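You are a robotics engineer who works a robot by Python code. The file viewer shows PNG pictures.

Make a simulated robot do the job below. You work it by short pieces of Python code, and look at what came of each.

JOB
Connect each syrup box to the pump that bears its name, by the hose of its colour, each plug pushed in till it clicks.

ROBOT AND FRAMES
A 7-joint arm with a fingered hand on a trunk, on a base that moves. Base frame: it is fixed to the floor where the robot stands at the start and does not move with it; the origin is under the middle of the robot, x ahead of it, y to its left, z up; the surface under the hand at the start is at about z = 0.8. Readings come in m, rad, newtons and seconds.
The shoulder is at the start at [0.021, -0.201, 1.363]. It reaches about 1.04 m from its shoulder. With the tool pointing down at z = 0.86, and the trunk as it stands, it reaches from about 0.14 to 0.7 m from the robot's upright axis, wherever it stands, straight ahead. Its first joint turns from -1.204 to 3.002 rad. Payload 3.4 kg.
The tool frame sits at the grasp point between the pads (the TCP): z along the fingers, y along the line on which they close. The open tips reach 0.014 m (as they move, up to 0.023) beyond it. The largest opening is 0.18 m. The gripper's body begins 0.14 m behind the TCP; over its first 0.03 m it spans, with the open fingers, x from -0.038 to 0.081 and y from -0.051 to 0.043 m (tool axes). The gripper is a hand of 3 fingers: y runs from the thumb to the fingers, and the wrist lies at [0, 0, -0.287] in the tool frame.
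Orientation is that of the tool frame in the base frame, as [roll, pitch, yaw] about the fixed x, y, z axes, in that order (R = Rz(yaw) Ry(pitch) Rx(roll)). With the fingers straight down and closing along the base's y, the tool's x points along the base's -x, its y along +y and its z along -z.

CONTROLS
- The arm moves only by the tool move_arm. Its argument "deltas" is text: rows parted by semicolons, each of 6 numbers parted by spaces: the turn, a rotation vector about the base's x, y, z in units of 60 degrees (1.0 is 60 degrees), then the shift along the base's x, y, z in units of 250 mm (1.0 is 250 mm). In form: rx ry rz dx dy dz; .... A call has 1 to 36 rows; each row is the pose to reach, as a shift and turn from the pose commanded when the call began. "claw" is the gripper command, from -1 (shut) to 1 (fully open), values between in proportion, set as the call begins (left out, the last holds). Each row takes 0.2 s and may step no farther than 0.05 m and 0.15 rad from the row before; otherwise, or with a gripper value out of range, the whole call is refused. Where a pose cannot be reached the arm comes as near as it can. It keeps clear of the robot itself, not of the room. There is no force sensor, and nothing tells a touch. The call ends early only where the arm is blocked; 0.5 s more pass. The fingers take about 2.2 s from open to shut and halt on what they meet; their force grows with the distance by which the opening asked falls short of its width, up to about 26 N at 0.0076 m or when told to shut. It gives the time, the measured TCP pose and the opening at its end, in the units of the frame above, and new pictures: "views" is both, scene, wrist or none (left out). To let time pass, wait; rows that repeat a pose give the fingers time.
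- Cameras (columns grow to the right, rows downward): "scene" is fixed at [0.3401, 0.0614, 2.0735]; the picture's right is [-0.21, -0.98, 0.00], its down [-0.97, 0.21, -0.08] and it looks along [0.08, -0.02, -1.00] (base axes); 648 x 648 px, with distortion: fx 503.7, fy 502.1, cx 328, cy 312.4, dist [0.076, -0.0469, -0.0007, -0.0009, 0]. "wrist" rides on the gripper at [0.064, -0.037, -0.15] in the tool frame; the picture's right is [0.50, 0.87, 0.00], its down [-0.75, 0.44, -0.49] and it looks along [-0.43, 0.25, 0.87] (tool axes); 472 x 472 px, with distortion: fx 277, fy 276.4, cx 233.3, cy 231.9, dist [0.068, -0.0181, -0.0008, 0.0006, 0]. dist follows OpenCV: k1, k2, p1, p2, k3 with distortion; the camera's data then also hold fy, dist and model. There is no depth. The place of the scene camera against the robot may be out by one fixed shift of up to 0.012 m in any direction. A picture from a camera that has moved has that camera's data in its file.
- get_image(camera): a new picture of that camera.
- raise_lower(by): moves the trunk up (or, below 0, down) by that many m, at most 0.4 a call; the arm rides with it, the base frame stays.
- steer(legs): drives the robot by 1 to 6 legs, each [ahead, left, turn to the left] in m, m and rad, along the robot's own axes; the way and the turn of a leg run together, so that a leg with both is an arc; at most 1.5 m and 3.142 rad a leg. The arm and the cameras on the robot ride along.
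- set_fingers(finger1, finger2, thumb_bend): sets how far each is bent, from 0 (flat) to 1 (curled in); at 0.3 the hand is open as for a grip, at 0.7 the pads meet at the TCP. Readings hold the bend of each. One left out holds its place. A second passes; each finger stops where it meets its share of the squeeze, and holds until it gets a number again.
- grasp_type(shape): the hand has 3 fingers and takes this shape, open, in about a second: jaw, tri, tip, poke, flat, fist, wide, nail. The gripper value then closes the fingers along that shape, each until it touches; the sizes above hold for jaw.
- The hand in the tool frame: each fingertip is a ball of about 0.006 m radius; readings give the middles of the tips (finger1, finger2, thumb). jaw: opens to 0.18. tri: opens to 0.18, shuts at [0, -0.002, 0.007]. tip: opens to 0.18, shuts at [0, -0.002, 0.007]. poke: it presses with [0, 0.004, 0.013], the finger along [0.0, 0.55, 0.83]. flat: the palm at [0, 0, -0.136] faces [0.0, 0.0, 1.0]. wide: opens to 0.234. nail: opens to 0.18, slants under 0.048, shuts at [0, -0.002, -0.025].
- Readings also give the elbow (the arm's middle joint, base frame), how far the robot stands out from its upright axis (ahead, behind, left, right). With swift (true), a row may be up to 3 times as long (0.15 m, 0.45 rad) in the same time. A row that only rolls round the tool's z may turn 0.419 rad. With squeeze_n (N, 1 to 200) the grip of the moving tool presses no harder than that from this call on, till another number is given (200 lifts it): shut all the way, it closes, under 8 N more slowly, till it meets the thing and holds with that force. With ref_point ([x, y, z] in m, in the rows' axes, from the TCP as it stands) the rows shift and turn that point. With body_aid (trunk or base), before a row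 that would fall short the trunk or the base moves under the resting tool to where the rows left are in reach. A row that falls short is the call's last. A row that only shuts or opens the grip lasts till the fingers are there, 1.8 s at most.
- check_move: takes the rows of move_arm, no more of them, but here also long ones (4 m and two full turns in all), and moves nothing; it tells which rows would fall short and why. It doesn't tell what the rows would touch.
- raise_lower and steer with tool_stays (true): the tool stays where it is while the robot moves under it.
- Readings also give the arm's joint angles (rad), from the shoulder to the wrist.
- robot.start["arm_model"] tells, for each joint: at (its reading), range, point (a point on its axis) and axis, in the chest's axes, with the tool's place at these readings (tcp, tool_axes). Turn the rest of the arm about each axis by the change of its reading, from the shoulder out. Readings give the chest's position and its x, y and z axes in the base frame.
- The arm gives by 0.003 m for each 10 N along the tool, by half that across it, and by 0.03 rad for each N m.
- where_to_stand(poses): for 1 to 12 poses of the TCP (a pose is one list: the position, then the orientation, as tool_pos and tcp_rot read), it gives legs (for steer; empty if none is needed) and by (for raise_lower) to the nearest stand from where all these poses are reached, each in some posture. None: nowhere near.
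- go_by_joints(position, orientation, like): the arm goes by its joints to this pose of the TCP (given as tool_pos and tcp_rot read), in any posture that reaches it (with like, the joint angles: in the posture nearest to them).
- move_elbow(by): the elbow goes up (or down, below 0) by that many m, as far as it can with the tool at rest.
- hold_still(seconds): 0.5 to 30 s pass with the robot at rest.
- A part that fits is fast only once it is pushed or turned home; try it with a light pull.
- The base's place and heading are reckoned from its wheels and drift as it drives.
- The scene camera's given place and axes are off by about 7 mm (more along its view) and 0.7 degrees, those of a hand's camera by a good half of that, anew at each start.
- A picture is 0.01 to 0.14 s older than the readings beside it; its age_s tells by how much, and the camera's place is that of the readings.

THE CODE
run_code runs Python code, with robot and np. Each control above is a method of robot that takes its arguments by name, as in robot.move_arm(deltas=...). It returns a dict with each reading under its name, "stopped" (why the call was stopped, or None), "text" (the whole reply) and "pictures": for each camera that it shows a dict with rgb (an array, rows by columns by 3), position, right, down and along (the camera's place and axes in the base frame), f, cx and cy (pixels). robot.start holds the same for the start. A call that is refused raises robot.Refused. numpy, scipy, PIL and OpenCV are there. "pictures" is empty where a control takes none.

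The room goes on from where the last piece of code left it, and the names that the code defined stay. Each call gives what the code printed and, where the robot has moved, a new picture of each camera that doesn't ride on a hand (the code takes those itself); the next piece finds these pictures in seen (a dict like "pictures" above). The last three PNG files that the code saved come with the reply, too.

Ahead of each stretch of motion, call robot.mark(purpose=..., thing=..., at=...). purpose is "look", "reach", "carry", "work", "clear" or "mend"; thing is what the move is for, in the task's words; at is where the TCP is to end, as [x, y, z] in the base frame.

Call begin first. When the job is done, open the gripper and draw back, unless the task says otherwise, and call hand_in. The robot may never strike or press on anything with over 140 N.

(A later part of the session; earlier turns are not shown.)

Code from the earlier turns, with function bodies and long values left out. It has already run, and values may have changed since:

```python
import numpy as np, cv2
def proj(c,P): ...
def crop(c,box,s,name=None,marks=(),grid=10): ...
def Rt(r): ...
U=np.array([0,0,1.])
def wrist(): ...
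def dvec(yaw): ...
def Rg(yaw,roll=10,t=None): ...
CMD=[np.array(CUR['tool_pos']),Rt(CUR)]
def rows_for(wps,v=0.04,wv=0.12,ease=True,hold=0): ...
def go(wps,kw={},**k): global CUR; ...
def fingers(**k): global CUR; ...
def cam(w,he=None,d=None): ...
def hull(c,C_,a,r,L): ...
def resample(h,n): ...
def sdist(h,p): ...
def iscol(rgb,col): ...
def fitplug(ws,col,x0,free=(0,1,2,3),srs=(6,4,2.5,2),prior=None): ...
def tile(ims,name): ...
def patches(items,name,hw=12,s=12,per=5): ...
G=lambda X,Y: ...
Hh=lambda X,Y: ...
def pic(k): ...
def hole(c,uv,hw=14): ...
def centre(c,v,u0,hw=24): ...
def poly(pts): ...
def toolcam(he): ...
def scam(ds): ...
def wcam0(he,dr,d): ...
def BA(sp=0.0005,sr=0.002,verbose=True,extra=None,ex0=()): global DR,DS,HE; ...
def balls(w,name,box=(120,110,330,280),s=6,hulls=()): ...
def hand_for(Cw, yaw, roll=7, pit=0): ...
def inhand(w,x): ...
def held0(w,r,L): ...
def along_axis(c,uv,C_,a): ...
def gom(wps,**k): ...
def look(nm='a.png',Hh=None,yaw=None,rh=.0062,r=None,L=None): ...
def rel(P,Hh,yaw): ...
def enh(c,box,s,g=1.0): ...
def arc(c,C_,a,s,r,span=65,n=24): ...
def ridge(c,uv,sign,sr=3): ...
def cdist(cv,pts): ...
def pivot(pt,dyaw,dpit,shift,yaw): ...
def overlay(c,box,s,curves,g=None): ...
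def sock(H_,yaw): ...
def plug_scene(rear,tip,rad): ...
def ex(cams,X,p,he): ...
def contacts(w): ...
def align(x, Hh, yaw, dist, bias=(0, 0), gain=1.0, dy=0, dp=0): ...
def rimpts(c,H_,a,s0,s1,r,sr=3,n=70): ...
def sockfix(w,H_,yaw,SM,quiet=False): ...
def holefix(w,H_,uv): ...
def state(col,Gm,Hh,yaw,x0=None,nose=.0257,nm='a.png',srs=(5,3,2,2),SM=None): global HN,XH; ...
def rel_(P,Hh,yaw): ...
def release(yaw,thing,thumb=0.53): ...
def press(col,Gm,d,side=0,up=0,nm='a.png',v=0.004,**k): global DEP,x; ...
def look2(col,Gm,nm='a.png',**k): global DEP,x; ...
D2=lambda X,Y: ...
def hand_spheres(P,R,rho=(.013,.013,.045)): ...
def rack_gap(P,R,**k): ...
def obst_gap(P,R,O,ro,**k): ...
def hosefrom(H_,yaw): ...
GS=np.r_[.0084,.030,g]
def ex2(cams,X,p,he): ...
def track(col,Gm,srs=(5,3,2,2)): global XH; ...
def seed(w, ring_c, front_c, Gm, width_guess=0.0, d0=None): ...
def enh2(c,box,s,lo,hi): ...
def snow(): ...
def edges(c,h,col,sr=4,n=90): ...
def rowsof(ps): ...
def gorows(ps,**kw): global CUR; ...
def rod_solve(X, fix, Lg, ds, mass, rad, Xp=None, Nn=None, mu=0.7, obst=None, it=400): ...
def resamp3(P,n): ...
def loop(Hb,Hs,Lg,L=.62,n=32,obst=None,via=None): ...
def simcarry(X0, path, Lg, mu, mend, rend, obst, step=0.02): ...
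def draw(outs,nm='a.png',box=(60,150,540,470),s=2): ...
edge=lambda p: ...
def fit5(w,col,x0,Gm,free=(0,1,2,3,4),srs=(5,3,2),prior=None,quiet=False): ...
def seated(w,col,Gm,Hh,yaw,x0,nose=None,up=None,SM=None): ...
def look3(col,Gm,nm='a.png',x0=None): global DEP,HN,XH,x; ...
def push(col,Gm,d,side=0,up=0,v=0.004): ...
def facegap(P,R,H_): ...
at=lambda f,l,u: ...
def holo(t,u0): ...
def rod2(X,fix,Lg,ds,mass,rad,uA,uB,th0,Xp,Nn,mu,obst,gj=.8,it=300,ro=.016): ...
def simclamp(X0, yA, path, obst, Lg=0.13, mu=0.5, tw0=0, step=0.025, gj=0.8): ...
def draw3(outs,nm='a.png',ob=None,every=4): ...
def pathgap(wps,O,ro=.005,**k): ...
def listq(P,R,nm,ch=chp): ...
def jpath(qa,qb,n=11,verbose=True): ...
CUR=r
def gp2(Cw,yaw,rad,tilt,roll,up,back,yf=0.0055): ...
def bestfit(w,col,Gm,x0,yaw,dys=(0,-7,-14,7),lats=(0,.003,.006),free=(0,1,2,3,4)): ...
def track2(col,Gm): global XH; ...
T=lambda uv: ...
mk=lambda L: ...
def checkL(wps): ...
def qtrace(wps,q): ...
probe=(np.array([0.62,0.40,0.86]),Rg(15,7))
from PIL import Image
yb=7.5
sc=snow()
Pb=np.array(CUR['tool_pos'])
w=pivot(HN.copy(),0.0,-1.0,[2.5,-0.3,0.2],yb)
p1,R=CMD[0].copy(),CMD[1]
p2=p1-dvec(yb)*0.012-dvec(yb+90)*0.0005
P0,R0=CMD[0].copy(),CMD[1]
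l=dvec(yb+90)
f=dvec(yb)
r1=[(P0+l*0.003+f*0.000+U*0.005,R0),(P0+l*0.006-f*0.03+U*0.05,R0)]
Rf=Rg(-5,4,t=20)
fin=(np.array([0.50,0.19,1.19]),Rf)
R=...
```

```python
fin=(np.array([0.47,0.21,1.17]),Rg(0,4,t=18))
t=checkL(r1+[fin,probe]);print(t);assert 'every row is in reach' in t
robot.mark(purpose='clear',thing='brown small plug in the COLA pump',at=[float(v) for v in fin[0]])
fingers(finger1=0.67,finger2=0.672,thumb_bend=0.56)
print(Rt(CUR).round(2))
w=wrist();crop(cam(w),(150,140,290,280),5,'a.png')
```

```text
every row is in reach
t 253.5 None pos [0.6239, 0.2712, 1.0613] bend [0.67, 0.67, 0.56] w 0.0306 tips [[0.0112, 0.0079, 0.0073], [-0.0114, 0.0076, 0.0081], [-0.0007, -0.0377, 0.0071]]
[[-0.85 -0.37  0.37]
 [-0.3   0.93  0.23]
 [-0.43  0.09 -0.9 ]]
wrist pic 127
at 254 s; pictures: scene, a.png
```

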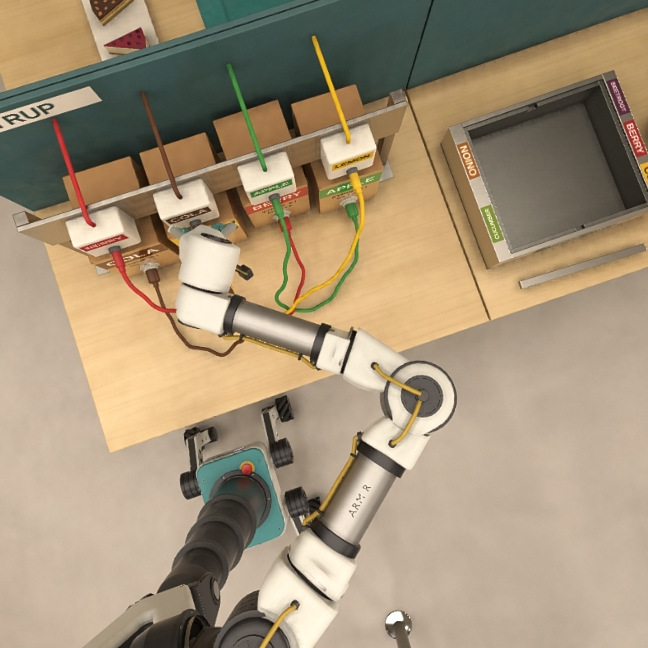

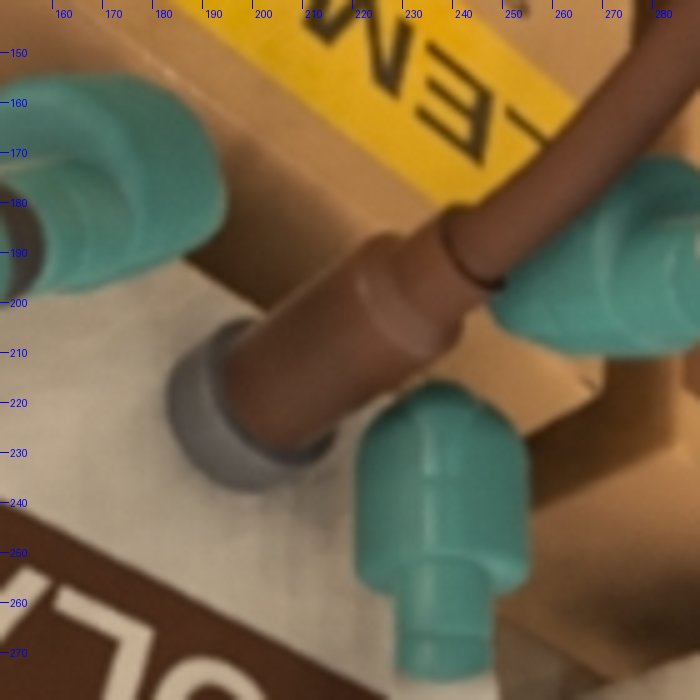

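```python
r1=[(P0+l*0.005+U*0.006,R0),(P0+l*0.008-f*0.035+U*0.05,R0)]
go(r1,v=.02,ease=False)
d,n=rows_for([fin],v=.022);t=robot.check_move(deltas=d)['text'];assert 'every row is in reach' in t
go([fin],kw=dict(claw=1),v=.022)
print(CUR['grip_width'],CUR['bend'])
acc=np.mean([snow()['rgb'].astype(float) for _ in range(4)],0)
sc=snow();sc2=dict(sc);sc2['rgb']=acc.astype(np.uint8)
crop(sc2,(60,120,420,400),4,'s.png',grid=20)
w=wrist();Image.fromarray(w['rgb']).resize((1180,1180),Image.LANCZOS).save('w.png')
```

```text
t 254.8 stopped None pos [0.5883, 0.2736, 1.1109] err mm [0.6 0.1 0.1] rot err [ 0.005 -0.006 -0.003] q [1.485, 1.061, -1.494, 2.066, 1.272, -1.218, -0.759] tips [[0.0114, 0.0059, 0.0068], [-0.0115, 0.0074, 0.0069], [-0.0007, -0.0377, 0.0071]]
t 257.1 stopped None pos [0.4714, 0.209, 1.1701] err mm [ 1.4 -1.   0.1] rot err [0.005 0.    0.002] q [1.63, 1.248, -1.422, 2.37, 1.449, -1.534, -0.316] tips [[0.0839, 0.0473, 0.007], [-0.0833, 0.0485, 0.0082], [0.0003, -0.0955, 0.0062]]
0.18 [0.3, 0.3, 0.3]
wrist pic 128
at 257 s; pictures: scene, s.png, w.png
```

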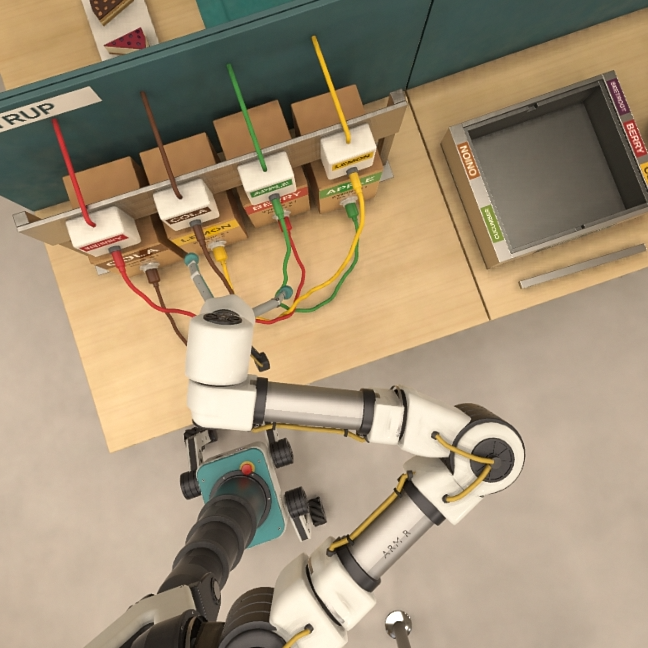

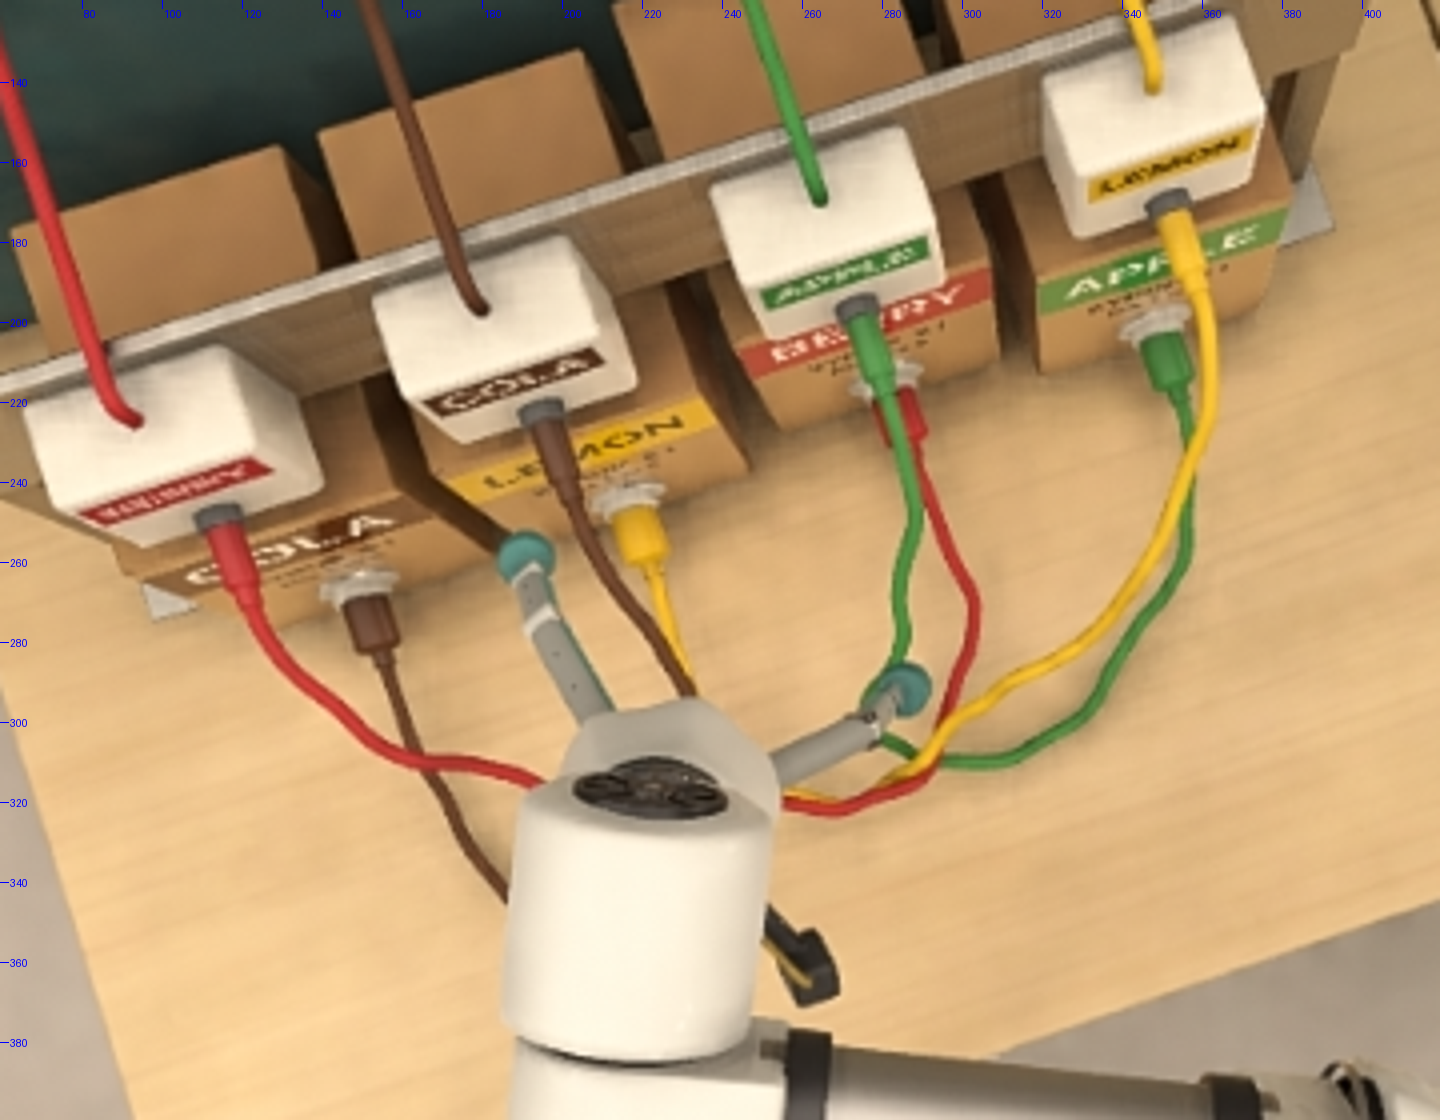

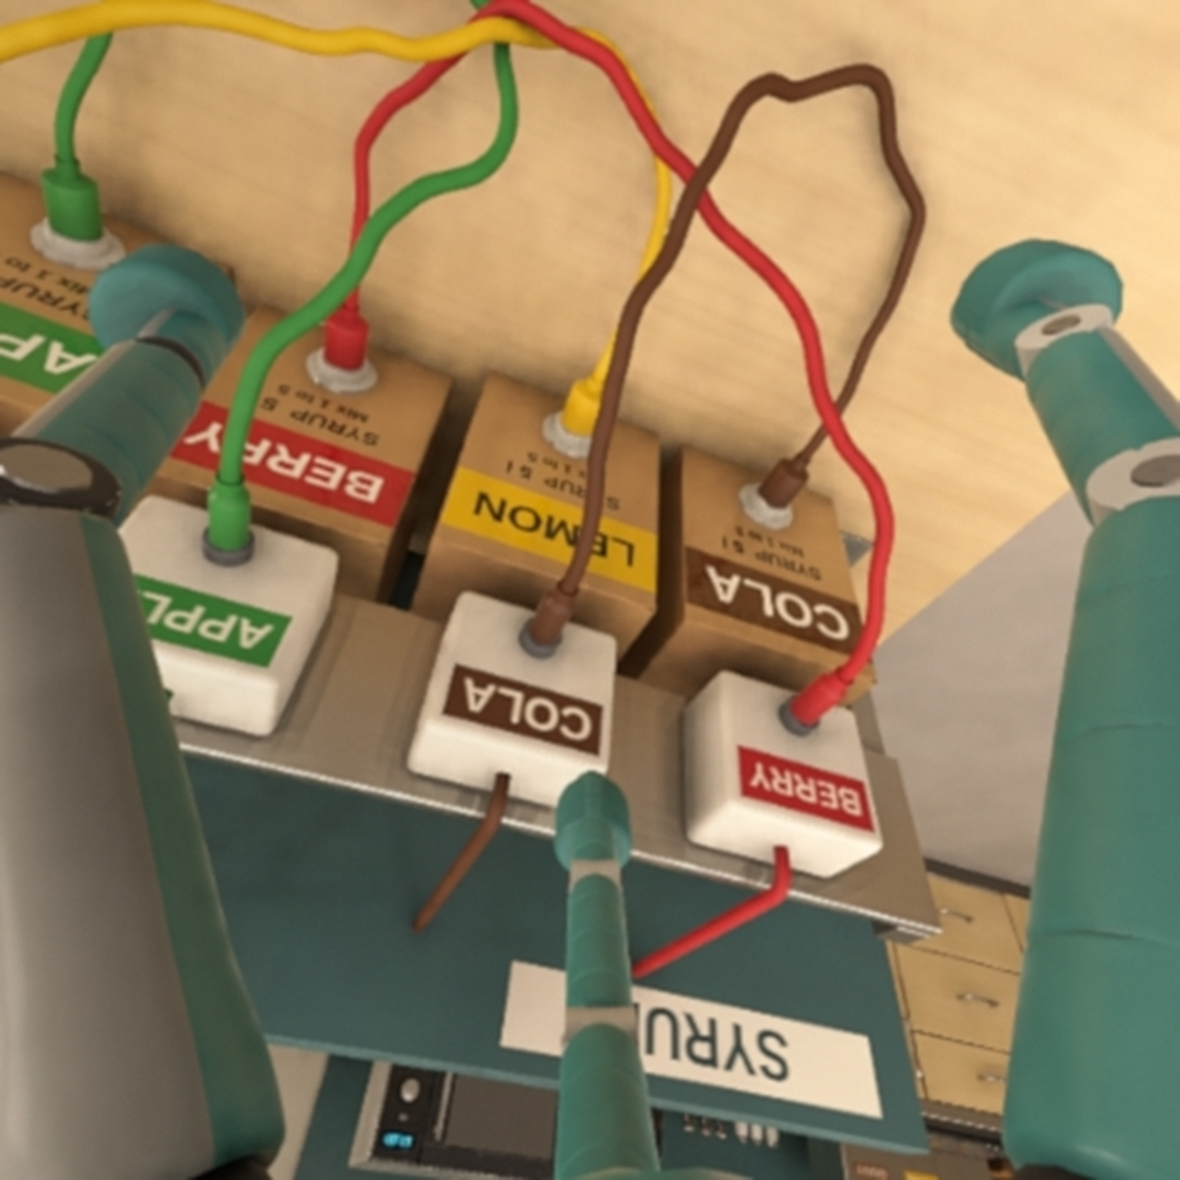

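```python
cs_=[(116,254),(197,230),(276,203),(354,177),(151,272),(218,249),(283,219),(350,206)]
ims=[crop(sc2,(u-16,v-16,u+16,v+16),11) for u,v in cs_]
im=Image.new('RGB',(352*4,704))
for i,q in enumerate(ims): im.paste(q,(352*(i%4),352*(i//4)))
im.save('a.png')
st=robot.start['pictures']['scene']['rgb']
tile([Image.fromarray(st),Image.fromarray(sc2['rgb'])],'s.png')
```

```text
at 257 s; pictures: a.png, s.png
```

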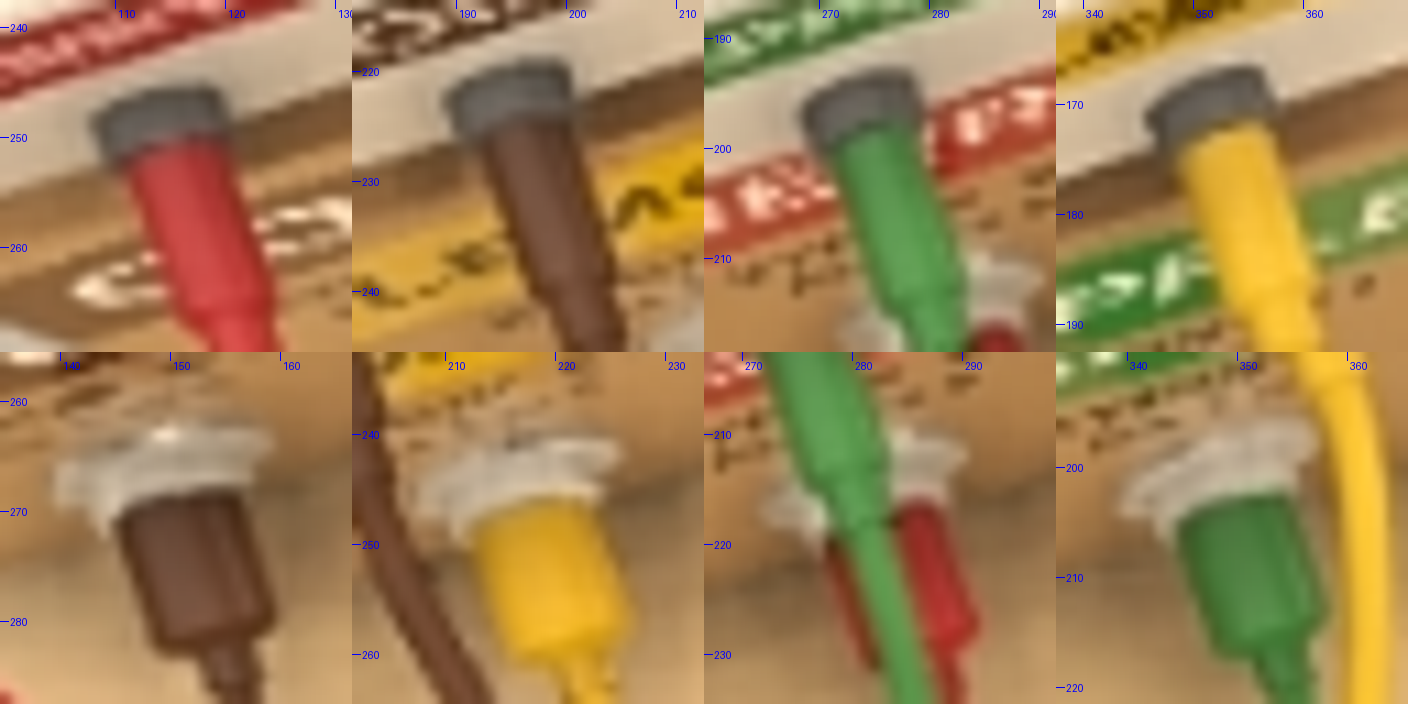

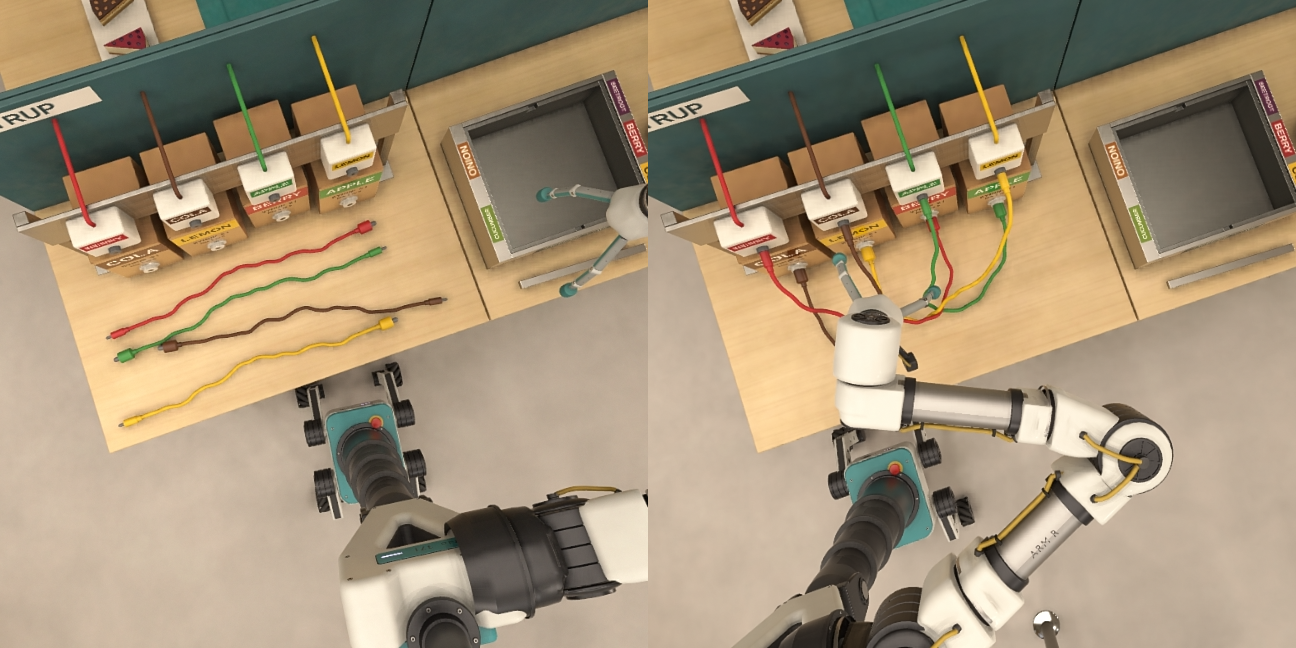

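Request:
hand_in()

```text
Handed in.
```

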